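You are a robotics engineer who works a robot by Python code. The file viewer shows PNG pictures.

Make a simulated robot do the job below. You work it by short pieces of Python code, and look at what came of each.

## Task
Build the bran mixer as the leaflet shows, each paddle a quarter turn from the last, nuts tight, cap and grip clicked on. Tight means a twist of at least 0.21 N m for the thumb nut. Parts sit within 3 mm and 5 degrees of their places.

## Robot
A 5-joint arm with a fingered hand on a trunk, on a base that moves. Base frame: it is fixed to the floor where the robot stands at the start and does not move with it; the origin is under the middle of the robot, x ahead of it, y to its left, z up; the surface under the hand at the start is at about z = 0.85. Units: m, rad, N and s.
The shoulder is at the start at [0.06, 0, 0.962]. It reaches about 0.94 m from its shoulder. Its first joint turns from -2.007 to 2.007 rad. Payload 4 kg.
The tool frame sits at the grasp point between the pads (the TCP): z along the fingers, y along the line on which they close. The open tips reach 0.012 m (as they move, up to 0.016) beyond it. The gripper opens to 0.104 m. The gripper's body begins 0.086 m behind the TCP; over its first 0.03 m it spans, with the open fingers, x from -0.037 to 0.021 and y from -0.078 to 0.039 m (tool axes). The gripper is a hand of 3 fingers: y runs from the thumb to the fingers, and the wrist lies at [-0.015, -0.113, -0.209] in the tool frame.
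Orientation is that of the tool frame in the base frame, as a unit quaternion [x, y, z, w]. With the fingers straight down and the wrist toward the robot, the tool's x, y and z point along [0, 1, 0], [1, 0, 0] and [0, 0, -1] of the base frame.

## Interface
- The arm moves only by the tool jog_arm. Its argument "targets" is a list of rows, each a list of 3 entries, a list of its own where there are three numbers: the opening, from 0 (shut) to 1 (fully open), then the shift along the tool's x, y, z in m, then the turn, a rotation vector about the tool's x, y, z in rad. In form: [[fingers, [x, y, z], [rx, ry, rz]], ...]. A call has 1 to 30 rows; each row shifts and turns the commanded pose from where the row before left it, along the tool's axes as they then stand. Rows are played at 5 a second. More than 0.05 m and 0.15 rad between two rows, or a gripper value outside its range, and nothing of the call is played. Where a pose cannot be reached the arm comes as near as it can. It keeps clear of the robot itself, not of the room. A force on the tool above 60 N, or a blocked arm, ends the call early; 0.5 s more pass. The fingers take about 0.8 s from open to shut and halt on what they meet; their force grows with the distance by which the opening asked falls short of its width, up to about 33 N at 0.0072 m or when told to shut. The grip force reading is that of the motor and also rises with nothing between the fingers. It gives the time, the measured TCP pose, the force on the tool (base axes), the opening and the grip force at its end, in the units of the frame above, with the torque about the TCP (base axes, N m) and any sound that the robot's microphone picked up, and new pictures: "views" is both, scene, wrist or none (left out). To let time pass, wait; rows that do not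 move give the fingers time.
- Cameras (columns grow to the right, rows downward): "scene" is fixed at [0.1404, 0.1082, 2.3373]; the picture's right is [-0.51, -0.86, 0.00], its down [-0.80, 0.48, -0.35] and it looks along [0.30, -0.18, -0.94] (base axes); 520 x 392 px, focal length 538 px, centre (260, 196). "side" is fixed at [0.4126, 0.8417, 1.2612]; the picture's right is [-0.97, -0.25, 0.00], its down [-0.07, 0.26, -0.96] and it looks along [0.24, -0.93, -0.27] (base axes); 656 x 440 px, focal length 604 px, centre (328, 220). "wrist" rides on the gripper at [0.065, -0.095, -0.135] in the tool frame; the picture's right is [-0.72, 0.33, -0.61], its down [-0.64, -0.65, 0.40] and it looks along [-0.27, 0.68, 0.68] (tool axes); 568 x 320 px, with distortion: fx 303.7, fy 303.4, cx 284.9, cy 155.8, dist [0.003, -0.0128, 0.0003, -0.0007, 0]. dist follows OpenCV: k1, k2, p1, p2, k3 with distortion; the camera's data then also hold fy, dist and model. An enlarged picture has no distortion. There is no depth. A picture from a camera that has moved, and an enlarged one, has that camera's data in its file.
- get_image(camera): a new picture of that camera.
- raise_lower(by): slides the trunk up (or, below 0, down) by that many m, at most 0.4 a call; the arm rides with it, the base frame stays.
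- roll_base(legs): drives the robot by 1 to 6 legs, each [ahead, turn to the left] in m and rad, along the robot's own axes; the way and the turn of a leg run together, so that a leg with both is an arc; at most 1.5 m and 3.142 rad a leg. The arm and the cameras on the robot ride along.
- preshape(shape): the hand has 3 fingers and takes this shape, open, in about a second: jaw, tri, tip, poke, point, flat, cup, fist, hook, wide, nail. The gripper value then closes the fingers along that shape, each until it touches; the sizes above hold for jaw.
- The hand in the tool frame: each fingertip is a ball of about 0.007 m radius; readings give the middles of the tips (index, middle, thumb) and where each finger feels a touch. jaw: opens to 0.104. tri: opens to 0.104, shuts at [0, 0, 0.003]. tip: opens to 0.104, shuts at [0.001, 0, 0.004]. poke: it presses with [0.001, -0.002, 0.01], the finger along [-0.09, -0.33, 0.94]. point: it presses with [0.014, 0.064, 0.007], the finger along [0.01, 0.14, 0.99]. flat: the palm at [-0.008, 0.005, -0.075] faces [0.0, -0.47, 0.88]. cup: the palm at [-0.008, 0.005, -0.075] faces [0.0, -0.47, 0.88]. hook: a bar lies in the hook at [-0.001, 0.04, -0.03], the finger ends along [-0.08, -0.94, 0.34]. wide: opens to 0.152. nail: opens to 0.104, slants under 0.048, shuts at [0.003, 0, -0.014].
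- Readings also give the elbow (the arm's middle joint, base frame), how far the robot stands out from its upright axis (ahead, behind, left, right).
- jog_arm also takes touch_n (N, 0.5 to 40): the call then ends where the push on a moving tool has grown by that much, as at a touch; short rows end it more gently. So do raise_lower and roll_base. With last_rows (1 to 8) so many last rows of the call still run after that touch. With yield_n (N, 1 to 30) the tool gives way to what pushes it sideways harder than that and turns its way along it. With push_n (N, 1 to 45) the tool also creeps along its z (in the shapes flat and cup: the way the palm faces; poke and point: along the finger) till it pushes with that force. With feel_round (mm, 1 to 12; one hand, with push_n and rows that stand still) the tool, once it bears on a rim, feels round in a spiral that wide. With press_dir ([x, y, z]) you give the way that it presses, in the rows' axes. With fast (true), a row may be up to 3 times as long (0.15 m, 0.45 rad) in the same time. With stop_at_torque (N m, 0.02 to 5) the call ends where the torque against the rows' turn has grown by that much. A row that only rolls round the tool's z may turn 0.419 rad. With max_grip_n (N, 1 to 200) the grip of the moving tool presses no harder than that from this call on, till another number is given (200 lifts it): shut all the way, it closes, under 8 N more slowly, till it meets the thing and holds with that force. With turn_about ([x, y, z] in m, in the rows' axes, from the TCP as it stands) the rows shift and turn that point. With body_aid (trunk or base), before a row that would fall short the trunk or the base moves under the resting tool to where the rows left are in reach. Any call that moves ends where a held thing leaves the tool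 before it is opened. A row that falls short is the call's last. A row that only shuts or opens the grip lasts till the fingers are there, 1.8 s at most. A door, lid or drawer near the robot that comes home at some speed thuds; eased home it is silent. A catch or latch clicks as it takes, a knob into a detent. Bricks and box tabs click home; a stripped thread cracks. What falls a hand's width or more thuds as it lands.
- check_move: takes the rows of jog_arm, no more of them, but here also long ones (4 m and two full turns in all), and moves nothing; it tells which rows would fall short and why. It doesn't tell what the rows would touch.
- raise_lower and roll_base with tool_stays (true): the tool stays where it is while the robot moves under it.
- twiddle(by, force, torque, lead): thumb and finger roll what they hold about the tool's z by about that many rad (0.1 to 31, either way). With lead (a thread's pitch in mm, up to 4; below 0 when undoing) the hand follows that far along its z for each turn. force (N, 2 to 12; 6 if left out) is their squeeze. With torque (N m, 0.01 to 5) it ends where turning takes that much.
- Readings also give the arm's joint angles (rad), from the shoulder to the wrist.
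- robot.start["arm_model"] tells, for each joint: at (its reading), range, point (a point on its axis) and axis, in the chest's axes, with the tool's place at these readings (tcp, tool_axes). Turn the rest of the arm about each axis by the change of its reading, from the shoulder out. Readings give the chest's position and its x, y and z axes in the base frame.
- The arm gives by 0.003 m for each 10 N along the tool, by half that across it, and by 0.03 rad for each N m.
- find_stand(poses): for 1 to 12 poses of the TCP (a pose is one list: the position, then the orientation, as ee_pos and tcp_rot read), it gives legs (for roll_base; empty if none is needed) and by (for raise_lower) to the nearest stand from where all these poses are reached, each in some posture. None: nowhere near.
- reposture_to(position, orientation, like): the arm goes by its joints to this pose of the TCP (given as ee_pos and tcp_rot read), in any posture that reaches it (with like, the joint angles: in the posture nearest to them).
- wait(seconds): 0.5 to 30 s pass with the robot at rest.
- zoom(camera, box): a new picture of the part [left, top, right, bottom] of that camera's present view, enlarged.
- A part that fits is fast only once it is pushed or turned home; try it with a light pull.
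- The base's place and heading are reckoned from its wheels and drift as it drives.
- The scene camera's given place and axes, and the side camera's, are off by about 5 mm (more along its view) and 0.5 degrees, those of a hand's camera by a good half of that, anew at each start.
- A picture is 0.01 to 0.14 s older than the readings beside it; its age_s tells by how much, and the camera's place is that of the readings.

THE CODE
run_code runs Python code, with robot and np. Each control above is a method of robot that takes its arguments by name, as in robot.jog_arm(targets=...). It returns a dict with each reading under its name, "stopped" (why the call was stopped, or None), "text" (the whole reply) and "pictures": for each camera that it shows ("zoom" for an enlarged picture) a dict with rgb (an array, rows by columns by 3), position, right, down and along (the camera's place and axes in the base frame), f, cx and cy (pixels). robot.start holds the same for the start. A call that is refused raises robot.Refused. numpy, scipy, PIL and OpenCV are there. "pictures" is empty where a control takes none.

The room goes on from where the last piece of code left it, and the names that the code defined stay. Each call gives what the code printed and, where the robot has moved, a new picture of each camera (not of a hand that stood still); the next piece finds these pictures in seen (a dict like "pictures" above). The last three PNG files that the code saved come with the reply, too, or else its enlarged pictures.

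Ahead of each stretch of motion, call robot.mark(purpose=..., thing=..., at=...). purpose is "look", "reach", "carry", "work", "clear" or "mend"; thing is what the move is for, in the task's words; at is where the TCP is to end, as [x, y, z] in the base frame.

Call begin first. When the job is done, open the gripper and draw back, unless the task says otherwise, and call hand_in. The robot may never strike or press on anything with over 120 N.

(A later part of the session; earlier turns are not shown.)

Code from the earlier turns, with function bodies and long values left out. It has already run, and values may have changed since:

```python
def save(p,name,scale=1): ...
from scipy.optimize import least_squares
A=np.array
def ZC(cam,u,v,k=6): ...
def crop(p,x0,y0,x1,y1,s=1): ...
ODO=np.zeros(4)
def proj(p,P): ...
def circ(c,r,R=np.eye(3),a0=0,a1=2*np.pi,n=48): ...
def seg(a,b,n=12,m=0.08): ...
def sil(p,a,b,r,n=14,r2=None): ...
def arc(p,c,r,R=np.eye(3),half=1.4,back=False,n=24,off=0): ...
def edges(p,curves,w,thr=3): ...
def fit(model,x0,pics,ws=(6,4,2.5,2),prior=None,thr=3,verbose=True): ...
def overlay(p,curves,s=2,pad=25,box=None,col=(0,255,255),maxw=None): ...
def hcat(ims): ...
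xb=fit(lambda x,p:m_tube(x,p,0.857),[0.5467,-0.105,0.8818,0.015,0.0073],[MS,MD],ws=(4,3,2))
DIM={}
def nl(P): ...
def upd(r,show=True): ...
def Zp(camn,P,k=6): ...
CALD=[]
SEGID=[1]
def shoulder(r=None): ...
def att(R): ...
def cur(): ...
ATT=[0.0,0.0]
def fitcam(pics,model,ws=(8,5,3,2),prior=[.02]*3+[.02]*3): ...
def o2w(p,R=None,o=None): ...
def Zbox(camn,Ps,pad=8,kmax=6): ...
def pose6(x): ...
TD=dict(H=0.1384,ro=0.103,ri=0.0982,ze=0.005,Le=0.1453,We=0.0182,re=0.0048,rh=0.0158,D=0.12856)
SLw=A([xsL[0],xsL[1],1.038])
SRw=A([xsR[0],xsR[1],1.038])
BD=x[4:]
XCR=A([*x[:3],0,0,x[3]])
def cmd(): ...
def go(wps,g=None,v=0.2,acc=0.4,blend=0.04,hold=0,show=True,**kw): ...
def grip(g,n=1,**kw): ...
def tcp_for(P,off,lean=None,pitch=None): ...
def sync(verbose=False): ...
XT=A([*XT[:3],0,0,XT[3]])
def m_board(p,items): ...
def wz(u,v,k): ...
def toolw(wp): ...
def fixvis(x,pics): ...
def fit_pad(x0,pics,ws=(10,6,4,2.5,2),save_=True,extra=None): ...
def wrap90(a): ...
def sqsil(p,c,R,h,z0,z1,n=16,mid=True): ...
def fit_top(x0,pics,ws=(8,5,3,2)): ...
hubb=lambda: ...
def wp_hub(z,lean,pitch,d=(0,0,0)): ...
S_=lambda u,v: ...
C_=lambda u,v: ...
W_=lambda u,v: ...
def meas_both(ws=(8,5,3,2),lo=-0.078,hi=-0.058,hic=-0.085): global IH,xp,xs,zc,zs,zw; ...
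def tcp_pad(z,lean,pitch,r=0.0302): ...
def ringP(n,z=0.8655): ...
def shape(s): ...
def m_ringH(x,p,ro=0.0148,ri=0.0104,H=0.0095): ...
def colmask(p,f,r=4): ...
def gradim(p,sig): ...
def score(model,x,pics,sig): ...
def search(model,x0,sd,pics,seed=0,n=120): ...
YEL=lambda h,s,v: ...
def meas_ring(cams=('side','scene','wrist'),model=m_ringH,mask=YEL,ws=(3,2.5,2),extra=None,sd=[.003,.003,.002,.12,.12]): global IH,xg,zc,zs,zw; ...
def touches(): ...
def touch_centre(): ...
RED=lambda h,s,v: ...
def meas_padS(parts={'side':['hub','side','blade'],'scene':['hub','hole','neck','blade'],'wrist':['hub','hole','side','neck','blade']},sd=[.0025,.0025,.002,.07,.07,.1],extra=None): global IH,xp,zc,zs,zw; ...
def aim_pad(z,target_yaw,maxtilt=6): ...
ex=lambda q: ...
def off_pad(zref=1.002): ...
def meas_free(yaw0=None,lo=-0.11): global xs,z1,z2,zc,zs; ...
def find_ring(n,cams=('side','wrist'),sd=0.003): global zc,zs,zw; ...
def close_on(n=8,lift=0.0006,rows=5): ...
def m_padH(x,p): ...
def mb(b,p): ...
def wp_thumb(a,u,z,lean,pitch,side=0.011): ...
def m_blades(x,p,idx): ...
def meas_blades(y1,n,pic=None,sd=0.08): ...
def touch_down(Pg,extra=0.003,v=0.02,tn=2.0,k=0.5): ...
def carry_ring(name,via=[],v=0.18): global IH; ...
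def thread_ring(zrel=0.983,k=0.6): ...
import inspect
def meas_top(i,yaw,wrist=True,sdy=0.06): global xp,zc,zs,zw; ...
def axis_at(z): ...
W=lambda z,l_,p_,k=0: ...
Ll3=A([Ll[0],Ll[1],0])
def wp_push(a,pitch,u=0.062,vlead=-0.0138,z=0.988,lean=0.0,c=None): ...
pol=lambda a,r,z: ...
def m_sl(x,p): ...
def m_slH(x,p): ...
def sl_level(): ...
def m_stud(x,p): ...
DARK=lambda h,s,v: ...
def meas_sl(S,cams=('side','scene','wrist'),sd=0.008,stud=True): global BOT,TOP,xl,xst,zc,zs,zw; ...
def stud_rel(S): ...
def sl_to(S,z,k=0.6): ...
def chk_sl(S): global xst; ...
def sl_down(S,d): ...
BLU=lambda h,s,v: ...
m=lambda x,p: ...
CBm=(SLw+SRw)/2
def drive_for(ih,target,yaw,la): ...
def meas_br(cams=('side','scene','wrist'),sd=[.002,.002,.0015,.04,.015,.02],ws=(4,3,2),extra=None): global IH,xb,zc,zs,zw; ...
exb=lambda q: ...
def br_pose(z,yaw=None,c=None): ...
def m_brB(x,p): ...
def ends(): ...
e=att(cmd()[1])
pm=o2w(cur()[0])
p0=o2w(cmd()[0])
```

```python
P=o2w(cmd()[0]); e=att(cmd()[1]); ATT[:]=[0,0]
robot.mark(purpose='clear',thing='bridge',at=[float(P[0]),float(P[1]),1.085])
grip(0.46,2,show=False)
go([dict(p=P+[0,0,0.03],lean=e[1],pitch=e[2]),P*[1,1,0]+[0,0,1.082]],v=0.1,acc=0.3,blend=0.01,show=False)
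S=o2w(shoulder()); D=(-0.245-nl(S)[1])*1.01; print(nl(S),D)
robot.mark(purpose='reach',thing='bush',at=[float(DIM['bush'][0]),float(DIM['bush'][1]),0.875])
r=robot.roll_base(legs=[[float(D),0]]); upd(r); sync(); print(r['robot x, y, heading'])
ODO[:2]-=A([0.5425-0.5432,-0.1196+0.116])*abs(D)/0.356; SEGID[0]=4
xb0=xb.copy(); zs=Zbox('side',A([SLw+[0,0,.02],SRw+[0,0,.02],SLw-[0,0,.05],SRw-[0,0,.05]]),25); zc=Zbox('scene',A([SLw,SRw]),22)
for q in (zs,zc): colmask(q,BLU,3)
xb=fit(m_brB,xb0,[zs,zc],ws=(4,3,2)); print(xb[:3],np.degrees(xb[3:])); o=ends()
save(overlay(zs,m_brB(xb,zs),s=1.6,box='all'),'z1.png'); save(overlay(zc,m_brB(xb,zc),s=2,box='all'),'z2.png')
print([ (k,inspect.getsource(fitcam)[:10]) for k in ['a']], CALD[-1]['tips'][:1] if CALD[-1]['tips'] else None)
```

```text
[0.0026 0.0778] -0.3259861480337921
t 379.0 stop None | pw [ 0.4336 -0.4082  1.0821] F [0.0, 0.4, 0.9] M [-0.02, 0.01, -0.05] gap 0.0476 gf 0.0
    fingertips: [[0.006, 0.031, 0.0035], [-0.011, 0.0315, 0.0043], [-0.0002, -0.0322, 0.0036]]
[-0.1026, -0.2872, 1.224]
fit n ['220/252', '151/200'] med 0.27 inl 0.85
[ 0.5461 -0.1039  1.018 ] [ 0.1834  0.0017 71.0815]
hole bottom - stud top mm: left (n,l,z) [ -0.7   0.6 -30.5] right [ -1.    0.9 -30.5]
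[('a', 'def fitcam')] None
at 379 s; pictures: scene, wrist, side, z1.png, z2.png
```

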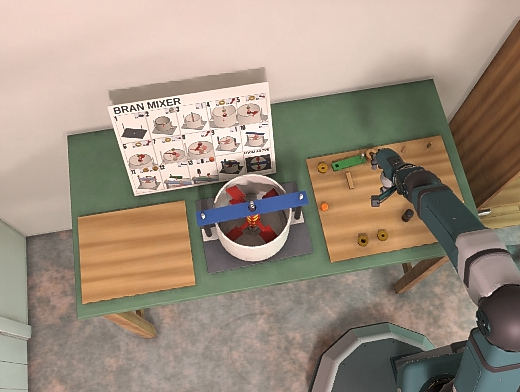

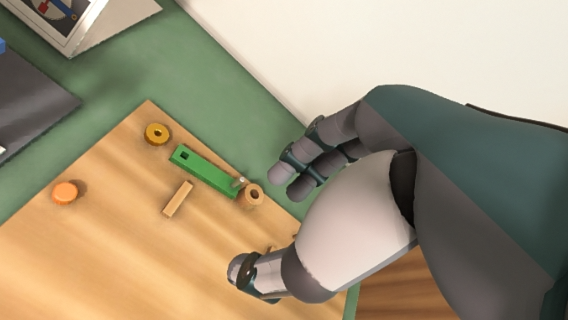

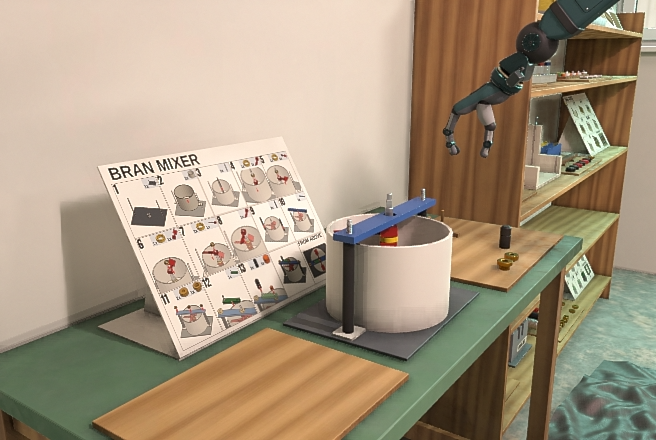

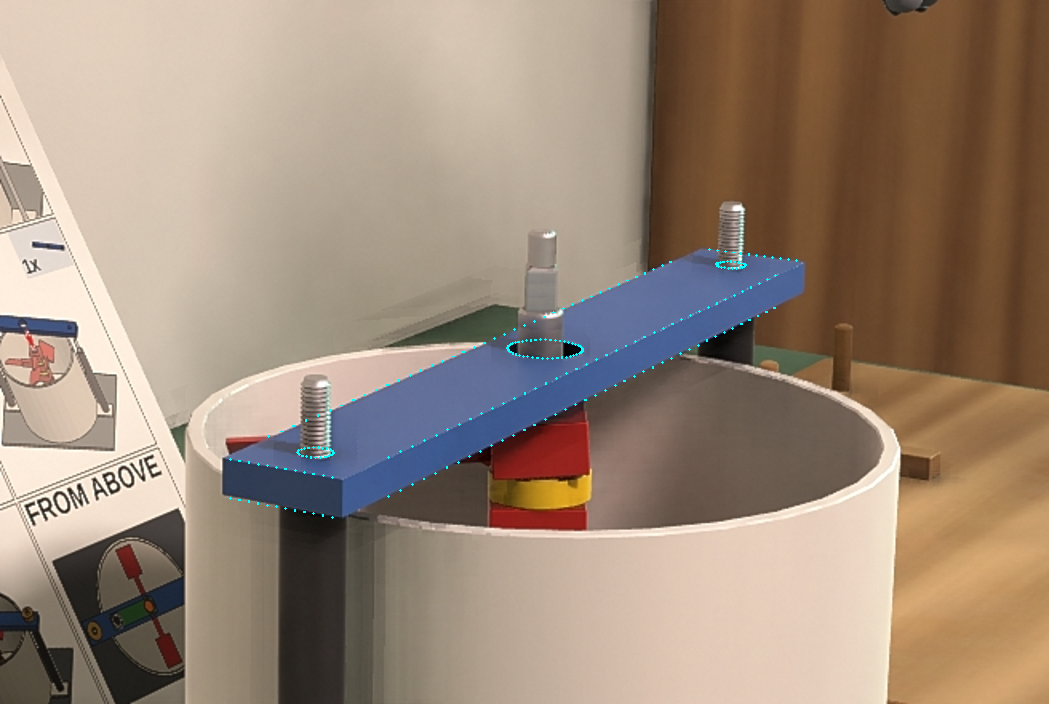

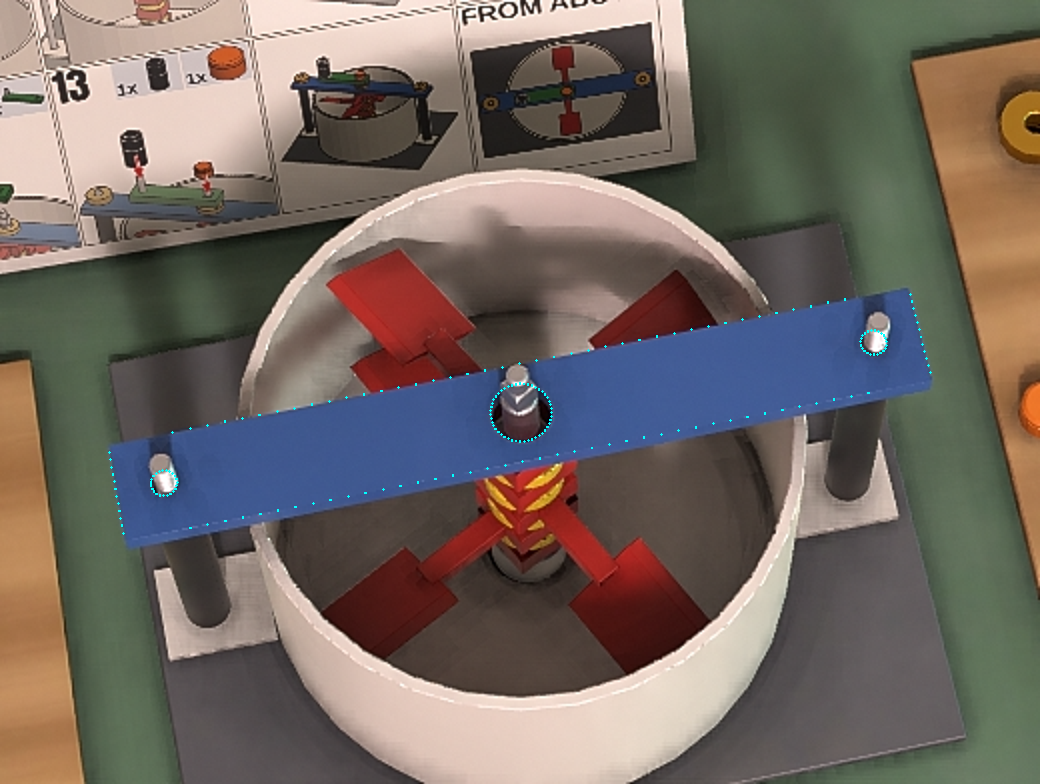

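```python
ODP=[]
def odo_fit(pics=None,prior=[.004,.004,.001,.004],ws=(6,4,2.5,2),apply=True):
    pics=ODP if pics is None else pics; o0=ODO.copy(); o=o0.copy()
    for w in ws:
        for p in pics: p['odo']=o.copy()
        M=[p['model'](p) for p in pics]; E=[edges(p,m,w*p.get('wk',1)) for p,m in zip(pics,M)]; M=[np.concatenate(m) for m in M]
        def r_(x):
            for p in pics: p['odo']=x
            return np.concatenate([(((proj(p,m)-e[0])*e[1]).sum(1))[e[2]]/p.get('wk',1) for p,m,e in zip(pics,M,E)]+[(x-OD0)/A(prior)*3])
        o=least_squares(r_,o,loss='cauchy',f_scale=max(0.5,w/5),x_scale=0.001).x
    r=r_(o); print('odo',o,'change',((o-o0)*1000).round(1),'med',np.median(np.abs(r)).round(2),'inl',(np.abs(r)<1).mean().round(2))
    for p in pics: p['odo']=o.copy()
    if apply: ODO[:]=o
OD0=ODO.copy(); print(OD0)
zw=Zbox('wrist',A([DIM['n1'][:3],XCR[:3]+[0,-0.09,0.03],[0.4887,-0.3075,0.86]]),25); zw['wk']=1.3
zw['model']=lambda p:m_board(p,['n1','crank'])+[circ([0.5534,-0.5146,0.8811],0.0075,n=24)]
ODP.append(zw); odo_fit(ws=(8,5,3,2)); save(overlay(zw,zw['model'](zw),s=2,box='all'),'z1.png')
a=ZC('scene',172,181,6); b=Zp('side',A([0.34,-0.38,0.87]),6); c=ZC('side',205,310,6)
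save(hcat([a['rgb'],c['rgb']]),'z2.png'); save(crop(b,0,0,656,440,1.5),'z3.png')
```

```text
[ 0.0024  0.0004 -0.0021  0.0008]
odo [-0.0006  0.0056  0.0017  0.0006] change [-2.9  5.2  3.7 -0.2] med 0.51 inl 0.62
at 379 s; pictures: z1.png, z2.png, z3.png
```

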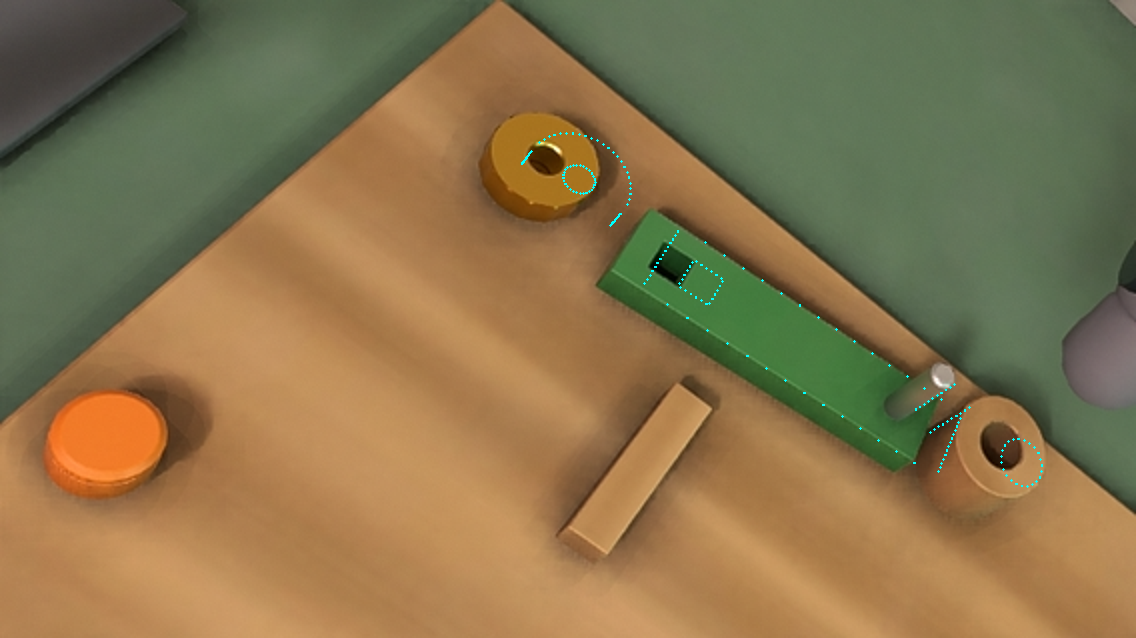

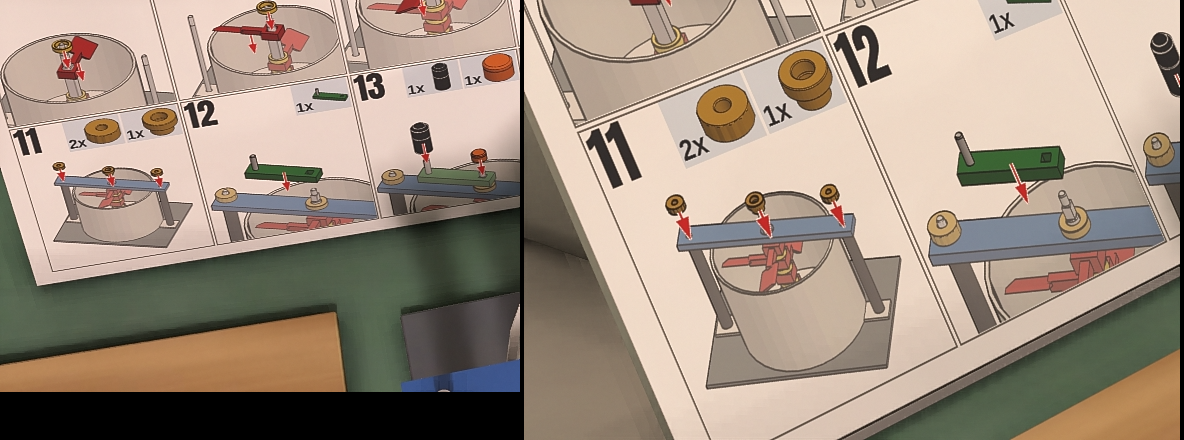

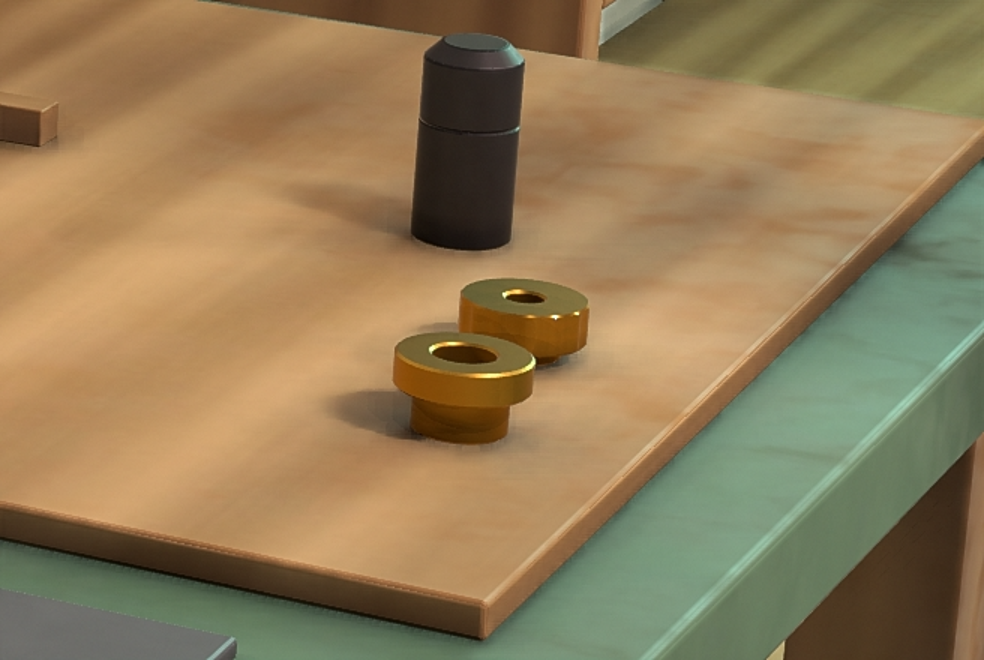

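```python
ODO[:]=OD0; zw['odo']=OD0.copy()
m=lambda x,p:[c+A([x[0],x[1],0]) for c in p['model'](p)]
x=search(m,[0,0],[.006,.006],[zw],n=80); print(x*1000)
ODO[:2]-=x; OD0=ODO.copy(); odo_fit(ws=(5,3,2)); save(overlay(zw,zw['model'](zw),s=2,box='all'),'z1.png')
```

```text
[2.6856 5.3844]
odo [ 0.0019 -0.0041 -0.002  -0.0098] change [  2.2   1.    0.1 -10.5] med 0.19 inl 0.92
at 379 s; pictures: z1.png
```

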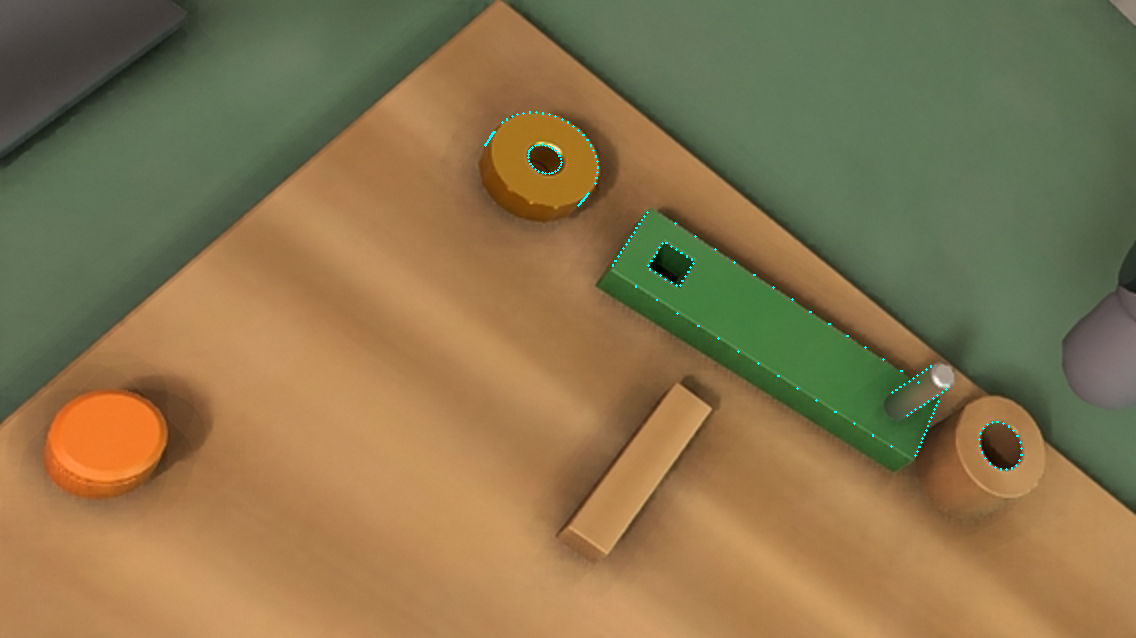

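```python
ATT[:]=[0,0]; OFFN=A([0.001,0,0.0036])
Pg=tcp_for([*DIM['n2'][:2],0.8668],OFFN); print(Pg)
robot.mark(purpose='reach',thing='thumb nut 1',at=[float(a) for a in Pg])
shape('tip')
go([dict(p=Pg+[0,0,0.10],g=0.45),dict(p=Pg+[0,0,0.03],g=0.40)],v=0.16,acc=0.3,blend=0.04,hold=1)
zw=Zbox('wrist',A([DIM['n2'][:3]-[0,0.01,0.02],DIM['bush'][:3]+[0,0.02,0.0],DIM['bush'][:3]+[0,0.02,-0.03]]),25); zw['wk']=1.8
zw['model']=lambda p:m_board(p,['n2','bush'])
m=lambda x,p:[c+A([x[0],x[1],0]) for c in p['model'](p)]; x=search(m,[0,0],[.002,.002],[zw],n=50); print('shift',x*1000)
save(overlay(zw,m(x,zw),s=2,box='all'),'z1.png')
ODP.append(zw); odo_fit(ws=(5,3,2),prior=[.004,.004,.001,.01])
```

```text
[ 0.3313 -0.4023  0.8704]
t 382.5 stop None | pw [ 0.3319 -0.4007  0.8992] F [0.4, 0.0, -0.3] M [-0.03, 0.01, 0.0] gap 0.0403 gf 0.1
    fingertips: [[-0.0001, 0.0265, 0.0042], [-0.009, -0.0038, -0.0479], [-0.0002, -0.0291, 0.0039]] | joints allow a turn about the tool's z of: [0.0, 0.0]
    rows 11 meas-cmd mm [ 0.6  1.6 -1.2] att [-23.83   0.     0.  ]
shift [0.4929 1.7806]
odo [ 0.0002 -0.0045 -0.0015 -0.0033] change [-1.7 -0.4  0.5  6.5] med 0.31 inl 0.85
at 383 s; pictures: scene, wrist, side, z1.png
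```

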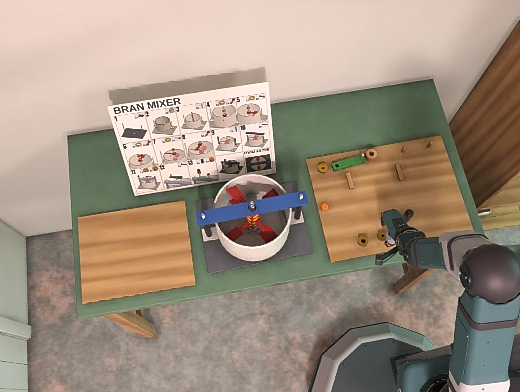

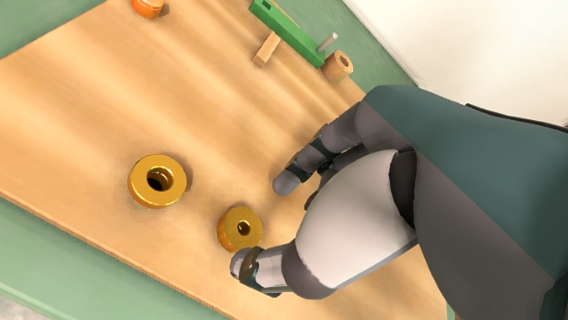

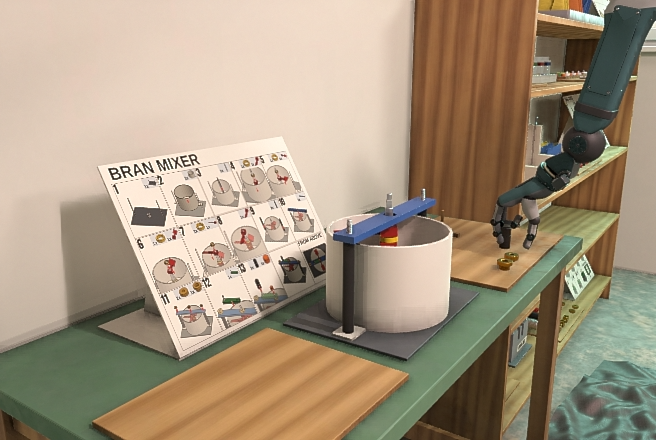

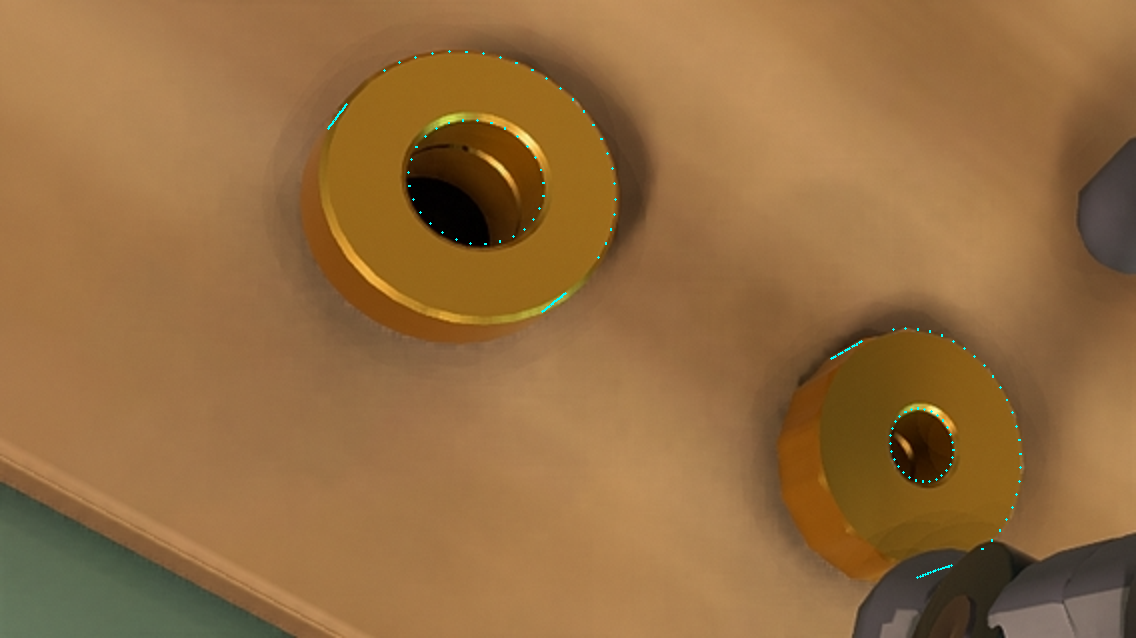

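```python
def m_nutH(x,p,ro=0.0141,ri=0.0044,H=0.0100):
    c,R=pose6([*x[:5],0]); out=[circ(c,ro-0.0002,R),circ(c,ri,R,n=28),arc(p,c-R[:,2]*H,ro-0.0002,R,half=1.3)]+sil(p,c-R[:,2]*.001,c-R[:,2]*(H-.001),ro,n=6)
    return out
m=lambda x,p:m_nutH([x[0],x[1],0.8716,0,0],p)
x=fit(m,DIM['n2'][:2],[zw],ws=(4,3,2)); print((x-DIM['n2'][:2])*1000)
OFFN=A([0.0,-0.001,0.004]); Pg=tcp_for([*x,0.8668],OFFN)-(cur()[0]-cmd()[0])*[0.4,0.4,0.4]
r=go([Pg+[0,0,0.012],Pg],v=0.025,blend=0.004,touch_n=2.5)
x2=fit(m,x,[dict(Zbox('wrist',A([[*x,0.88],[*x,0.85]]),40),wk=2)],ws=(4,3,2)); p,R=o2w(*cur()); print('nut in tool',R.T@(A([*x2,0.8666])-p))
```

```text
fit n ['104/112'] med 0.42 inl 0.86
[ 0.1974 -0.0874]
t 384.3 stop None | pw [ 0.3324 -0.4019  0.8705] F [0.7, 0.5, 0.1] M [-0.03, 0.03, 0.03] gap 0.0405 gf 0.0
    fingertips: [[0.0003, 0.0277, 0.0031], [-0.0091, -0.0045, -0.0473], [-0.0002, -0.0291, 0.0039]] | joints allow a turn about the tool's z of: [0.0, 0.0]
    rows 7 meas-cmd mm [-0.2  0.6 -0.7] att [-23.67   0.     0.  ]
fit n ['111/112'] med 0.41 inl 0.85
nut in tool [-0.001  -0.0018  0.0039]
at 384 s; pictures: scene, wrist, side, 915_zoom.png
```

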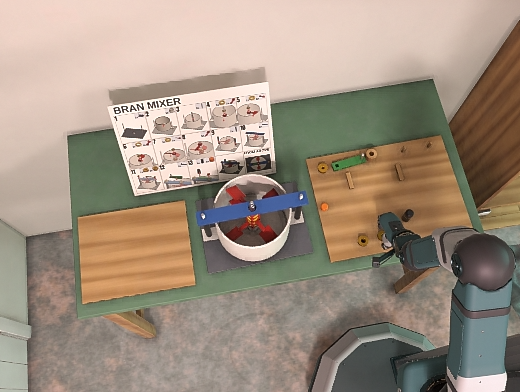

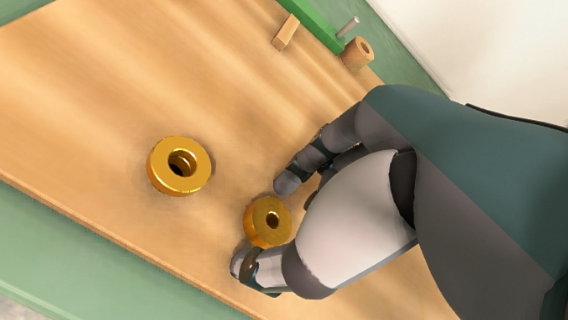

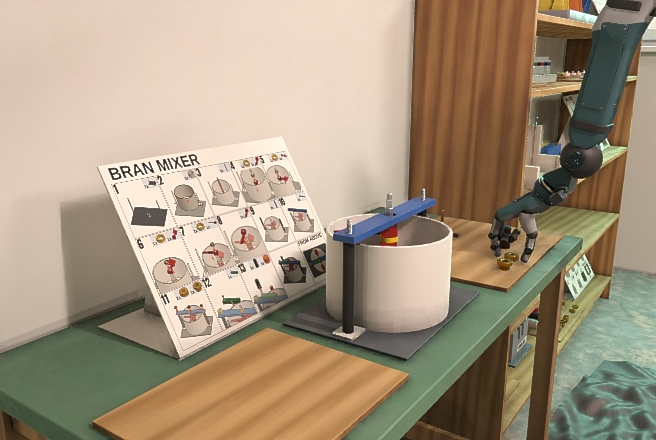

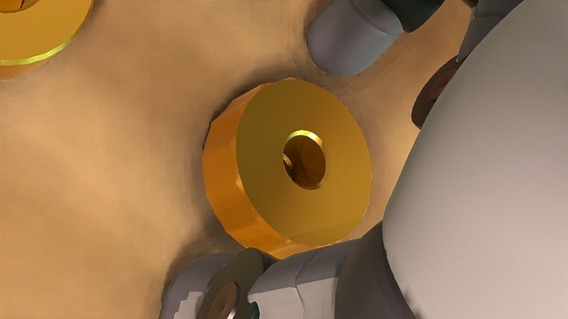

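```python
r=grip(0,5,max_grip_n=10)
T=touches(); print(T); assert T[0] is not None and T[2] is not None
p,R=o2w(*cur()); IH=(A([-0.0008,(T[0][1]+T[2][1])/2,-(0.8716-p[2])]),R.T); print(IH[0])
GOLD=lambda h,s,v:(h>8)&(h<32)&(s>150)
def meas_nut(S=None,cams=('side','scene','wrist'),sd=[.0012,.0012,.001,.06,.06]):
    global xg
    meas_ring(cams=cams,model=m_nutH,mask=GOLD,extra=(lambda q:m_stud(S,dict(q,z0=1.012))[2:]) if S is not None else None,sd=sd)
    if S is not None:
        c,R=pose6([*xg,0]); b=c-R[:,2]*0.0145; print('nut bottom - stud top mm',((b-S)*1000).round(1)); return b-S
ATT[:]=[0,0]; P=o2w(cmd()[0]); Pt=tcp_for(SRw+[0,0,0.0145+0.005],IH[0])
robot.mark(purpose='carry',thing='thumb nut 1',at=[float(Pt[0]),float(Pt[1]),1.05])
go([P+[0,0,0.12],dict(p=(P+Pt)/2*[1,1,0]+[0,0,1.075]),Pt+[0,0,0.022],Pt],v=0.15,acc=0.22,blend=0.04,hold=1)
d=meas_nut(SRw)
```

```text
t 386.4 stop None | pw [ 0.3322 -0.4019  0.8705] F [0.4, -0.1, -0.4] M [-0.01, 0.0, 0.02] gap 0.0212 gf 9.8
    mean force: [-0.11, 0.13, 0.03] | fingertips: [[0.0014, 0.0183, 0.0034], [-0.0093, -0.003, -0.0556], [-0.0005, -0.0189, 0.0029]] | touch: [[0.0005, 0.0141, 0.0041], -, [0.0003, -0.0133, 0.0037]] | joints allow a turn about the tool's z of: [0.0, 0.0]
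    rows 5 meas-cmd mm [-0.4  0.6 -0.7] att [-23.67   0.     0.  ]
[array([0.0005, 0.0141, 0.0041]), None, array([ 0.0003, -0.0133,  0.0037])]
[-0.0008  0.0004 -0.0011]
t 391.0 stop None | pw [ 0.5036 -0.2258  1.0553] F [0.6, 0.3, 0.0] M [0.01, -0.01, 0.0] gap 0.0212 gf 10.3
    fingertips: [[-0.0005, 0.0183, 0.004], [-0.0091, -0.0021, -0.0592], [-0.0005, -0.0189, 0.0029]] | touch: [[0.0006, 0.0139, 0.0039], -, [0.0006, -0.0136, 0.0036]] | joints allow a turn about the tool's z of: [0.0, 0.0]
    rows 18 meas-cmd mm [-1.  -0.1 -1.1] att [-0.65  0.08  0.08]
fit n ['75/112', '31/112', '68/112'] med 0.55 inl 0.72
part [ 0.5038 -0.227   1.0566] tilt [1.3 2.6] in hand [-0.0011  0.0002 -0.0013] level [-1.1 -2.6]
nut bottom - stud top mm [-1.8 -0.1  4.1]
at 391 s; pictures: scene, wrist, side, z1.png
```

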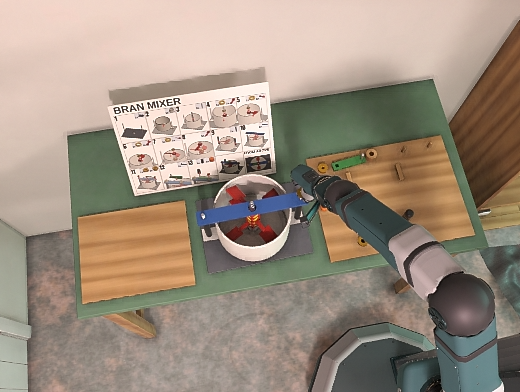

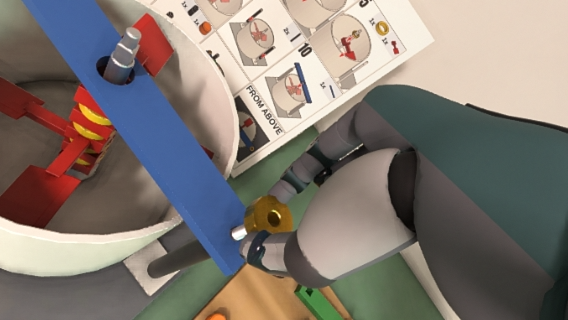

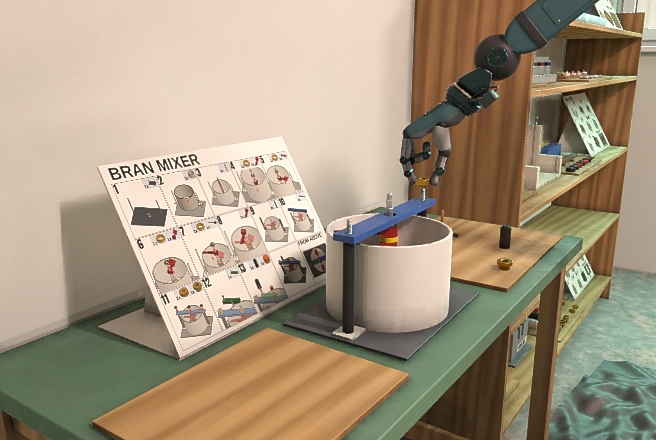

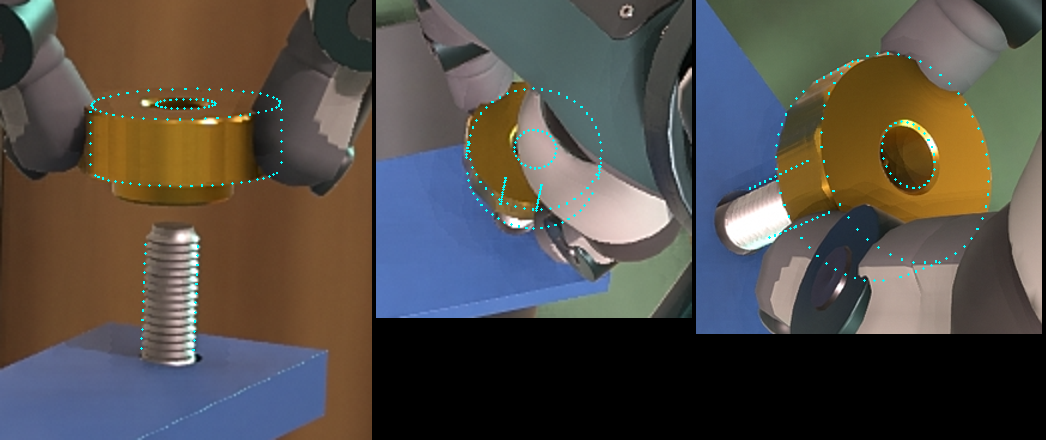

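```python
XBF=xb.copy()
def m_fix(p):
    c,R=pose6(XBF); Lh,Wh=BD[:2]; e=lambda u,v,w=0:c+R@A([u,v,w]); out=[seg(e(Lh,-Wh),e(-0.11,-Wh),50),seg(e(Lh,Wh),e(-Lh,Wh),50),circ(c,0.0108,R)]
    out+=[circ(XT[:3]+[0,0,TD['H']],TD['ro'],a0=2.0,a1=3.9,n=40)]
    return out
zq=wz(150,150,1.5); zq['wk']=1.0; zq['model']=lambda p:m_fix(p)+[arc(p,SRw*[1,1,0]+[0,0,1.018],0.004,half=1.3,n=12)]+sil(p,SRw*[1,1,0]+[0,0,1.019],SRw*[1,1,0]+[0,0,1.028],0.0039,n=14)
OD_old=ODO.copy(); odo_fit([zq],ws=(5,3,2),prior=[.004,.004,.001,.004],apply=False); save(overlay(zq,zq['model'](zq),s=2,box='all'),'z2.png')
ODP.append(zq); odo_fit(ws=(5,3,2),prior=[.004,.004,.001,.01]); save(overlay(zq,zq['model'](zq),s=2,box='all'),'z3.png')
def m_nutH(x,p,ro=0.0141,ri=0.0044,H=0.0100):
    c,R=pose6([*x[:5],0]); out=[circ(c,ro-0.0002,R),circ(c,ri,R,n=28),arc(p,c-R[:,2]*H,ro-0.0002,R,half=1.3)]+sil(p,c-R[:,2]*.001,c-R[:,2]*(H-.001),ro,n=6)
    if p['cam']=='side': out+=sil(p,c-R[:,2]*.0118,c-R[:,2]*.0136,0.0089,n=8)+[arc(p,c-R[:,2]*0.0143,0.0086,R,half=1.2,n=14)]
    return out
d=meas_nut(SRw)
```

```text
odo [ 0.0022 -0.0051 -0.0017 -0.0058] change [ 2.  -0.6 -0.2 -2.5] med 0.27 inl 0.96
odo [ 0.0005 -0.0046 -0.0018 -0.004 ] change [ 0.4 -0.1 -0.3 -0.7] med 0.44 inl 0.79
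fit n ['93/142', '29/112', '69/112'] med 0.56 inl 0.72
part [ 0.5037 -0.2271  1.0566] tilt [1.  2.2] in hand [-0.0011 -0.0002 -0.0016] level [-0.9 -2.2]
nut bottom - stud top mm [-1.8 -0.3  4.1]
at 391 s; pictures: z2.png, z3.png, z1.png
```

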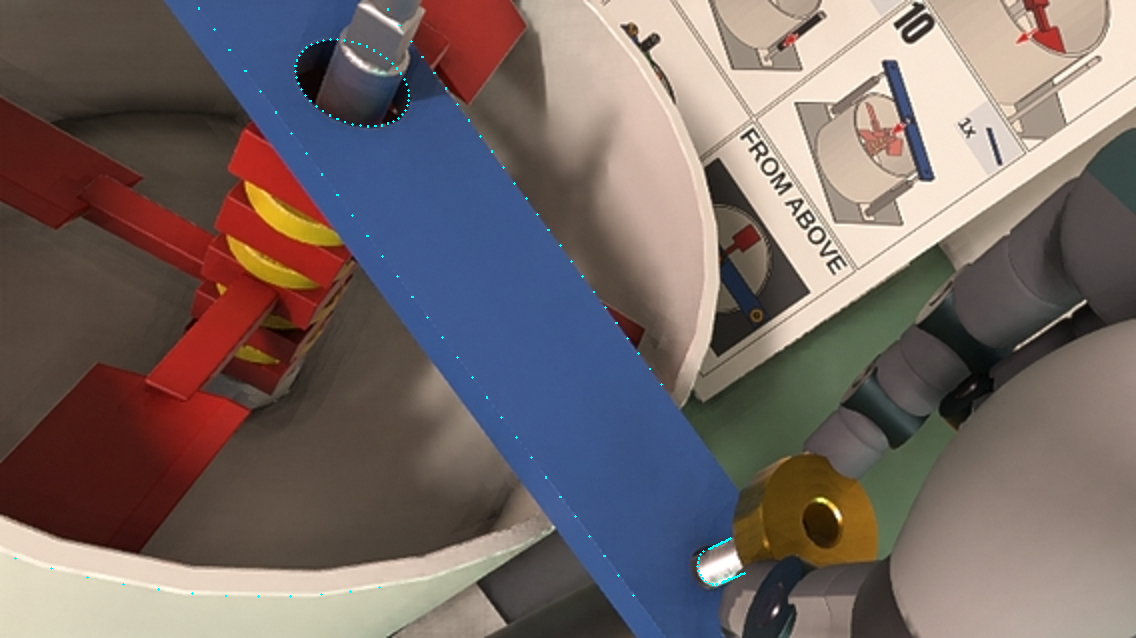

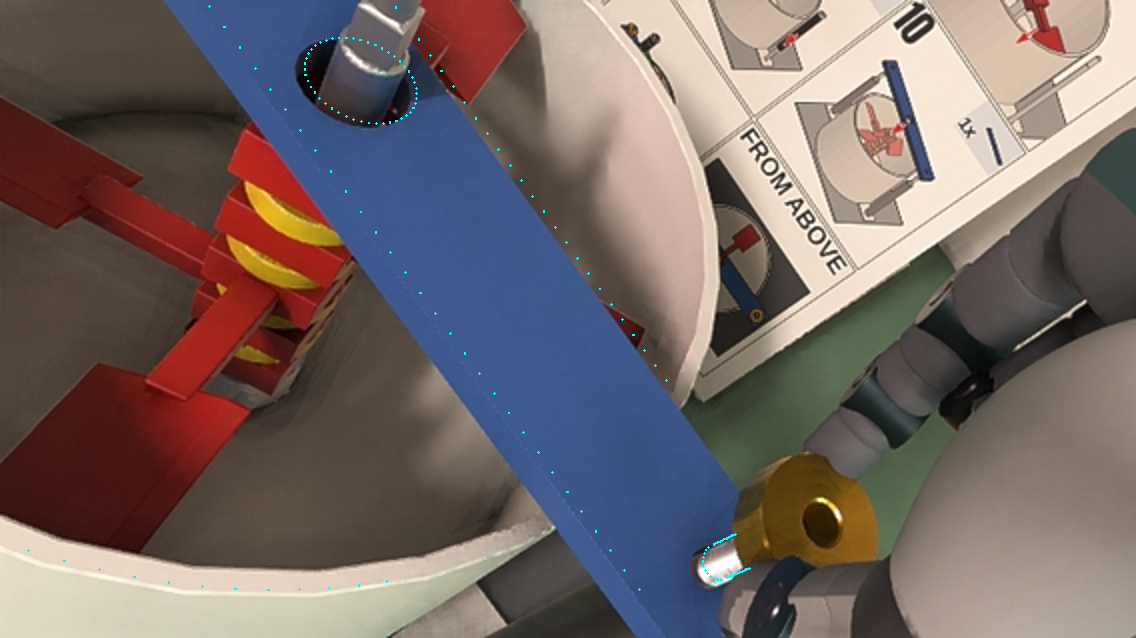

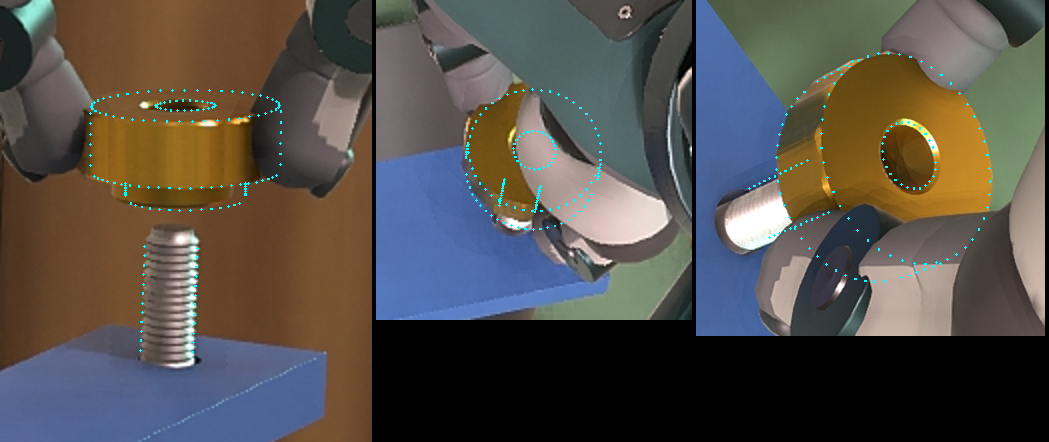

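```python
ODO_B=ODO.copy(); ODO[:]=[0.0022,-0.0051,-0.0017,-0.0058]; ODO_A=ODO.copy()
d=meas_nut(SRw,sd=[.001,.001,.0007,.04,.04])
```

```text
fit n ['109/142', '41/112', '70/112'] med 0.39 inl 0.8
part [ 0.5053 -0.2278  1.0565] tilt [0.7 1. ] in hand [-0.0013 -0.0002 -0.0014] level [-0.6 -0.9]
nut bottom - stud top mm [ 0.1 -1.1  4. ]
at 391 s; pictures: z1.png
```

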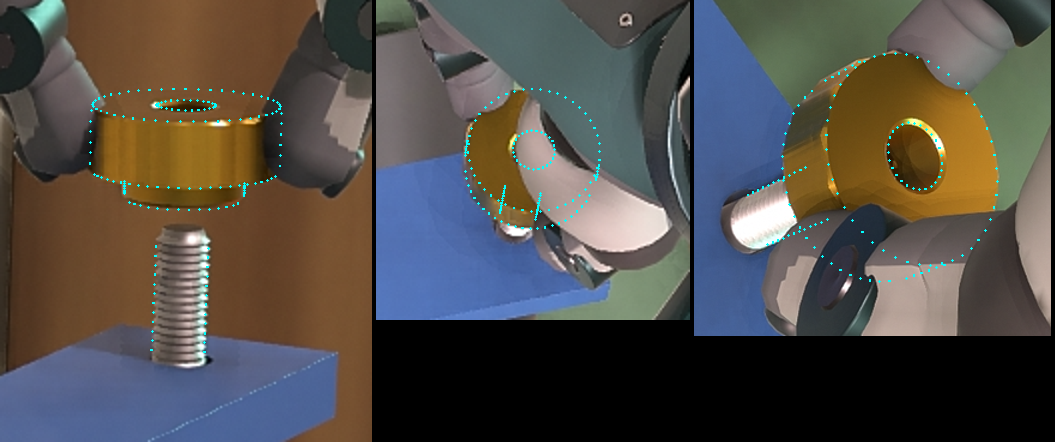

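```python
p0=o2w(cmd()[0])+A([0,0.0008,0]); ATT[:]=np.radians([-0.2,-0.3])
r=go([p0-[0,0,0.002],p0-[0,0,0.012]],v=0.008,blend=0.001,touch_n=2.0)
d=meas_nut(SRw,sd=[.001,.001,.001,.04,.04])
```

```text
t 392.7 stop stopped in row 6: the force on the tool changed by as much as was asked; the commanded pose now lies on the row's line, as far along as the tool got | pw [ 0.5061 -0.226   1.0505] F [-0.2, 0.0, -0.1] M [0.0, -0.01, 0.0] gap 0.0215 gf 10.2
    fingertips: [[-0.0005, 0.0183, 0.004], [-0.0091, -0.0021, -0.0592], [-0.0005, -0.0189, 0.0029]] | touch: [[0.0002, 0.0143, 0.0044], -, [0.0001, -0.0137, 0.004]] | joints allow a turn about the tool's z of: [0.0, 0.0] | stopped in row 6: the force on the tool changed by as much as was asked; the commanded pose now lies on the row's line, as far along as the tool got
    rows 8 meas-cmd mm [-1.  -0.9  0.1] att [-0.08 -0.32 -0.32]
fit n ['107/142', '20/112', '70/112'] med 0.35 inl 0.72
part [ 0.5059 -0.2287  1.0511] tilt [0.8 0.8] in hand [-0.0027 -0.0002 -0.0006] level [-1.1 -1.2]
nut bottom - stud top mm [ 0.7 -2.  -1.4]
at 393 s; pictures: scene, wrist, side, z1.png
```

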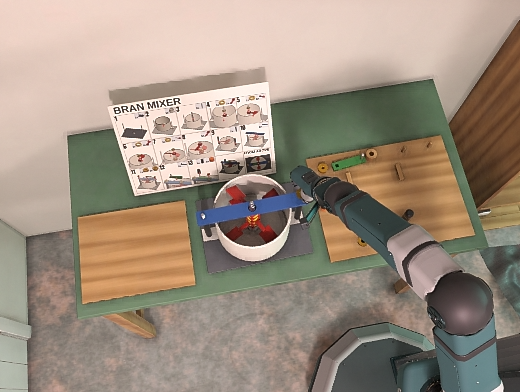

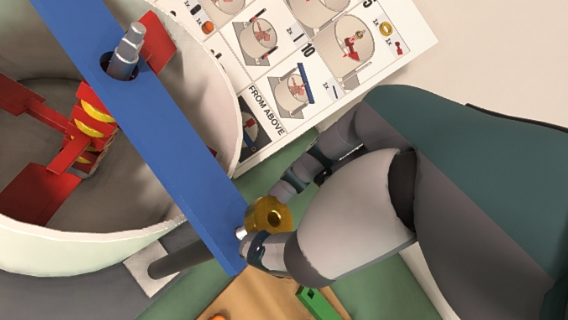

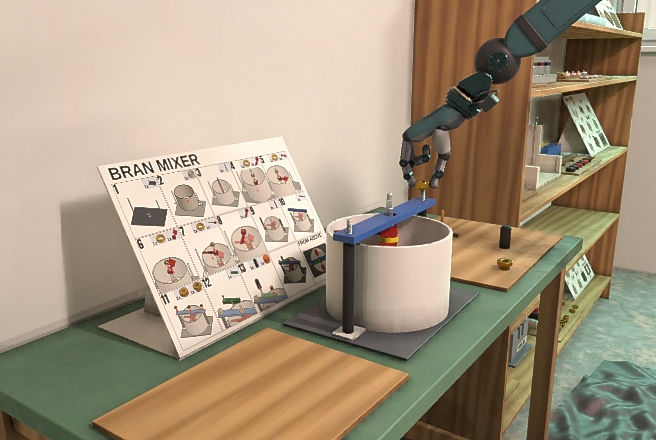

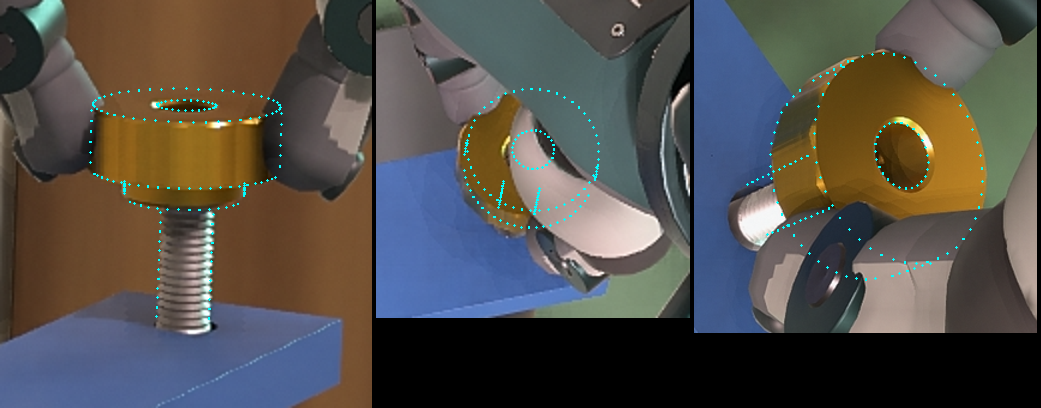

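```python
def loc(model,u=150,v=150,k=1.5,show='z2.png'):
    global OD0,zq
    zq=wz(u,v,k); zq['model']=model; OD0=ODO.copy(); odo_fit([zq],ws=(5,3,2),prior=[.004,.004,.001,.004])
    if show: save(overlay(zq,zq['model'](zq),s=1.6,box='all'),show)
mR=lambda p:m_fix(p)+[arc(p,SRw*[1,1,0]+[0,0,1.018],0.004,half=1.3,n=12)]
loc(mR); d=meas_nut(SRw,sd=[.001,.001,.0007,.04,.04])
zs=Zp('side',SRw+[0,0,0.003],6); save(crop(zs,228,120,428,320,5),'z3.png')
```

```text
odo [ 0.0027 -0.0038 -0.0025 -0.0082] change [ 0.5  1.3 -0.8 -2.4] med 0.31 inl 0.93
fit n ['109/142', '42/112', '67/112'] med 0.42 inl 0.78
part [ 0.5057 -0.2268  1.0515] tilt [0.7 0.7] in hand [-0.0022 -0.0008 -0.0018] level [-1. -1.]
nut bottom - stud top mm [ 0.6 -0.1 -1. ]
at 393 s; pictures: z2.png, z1.png, z3.png
```

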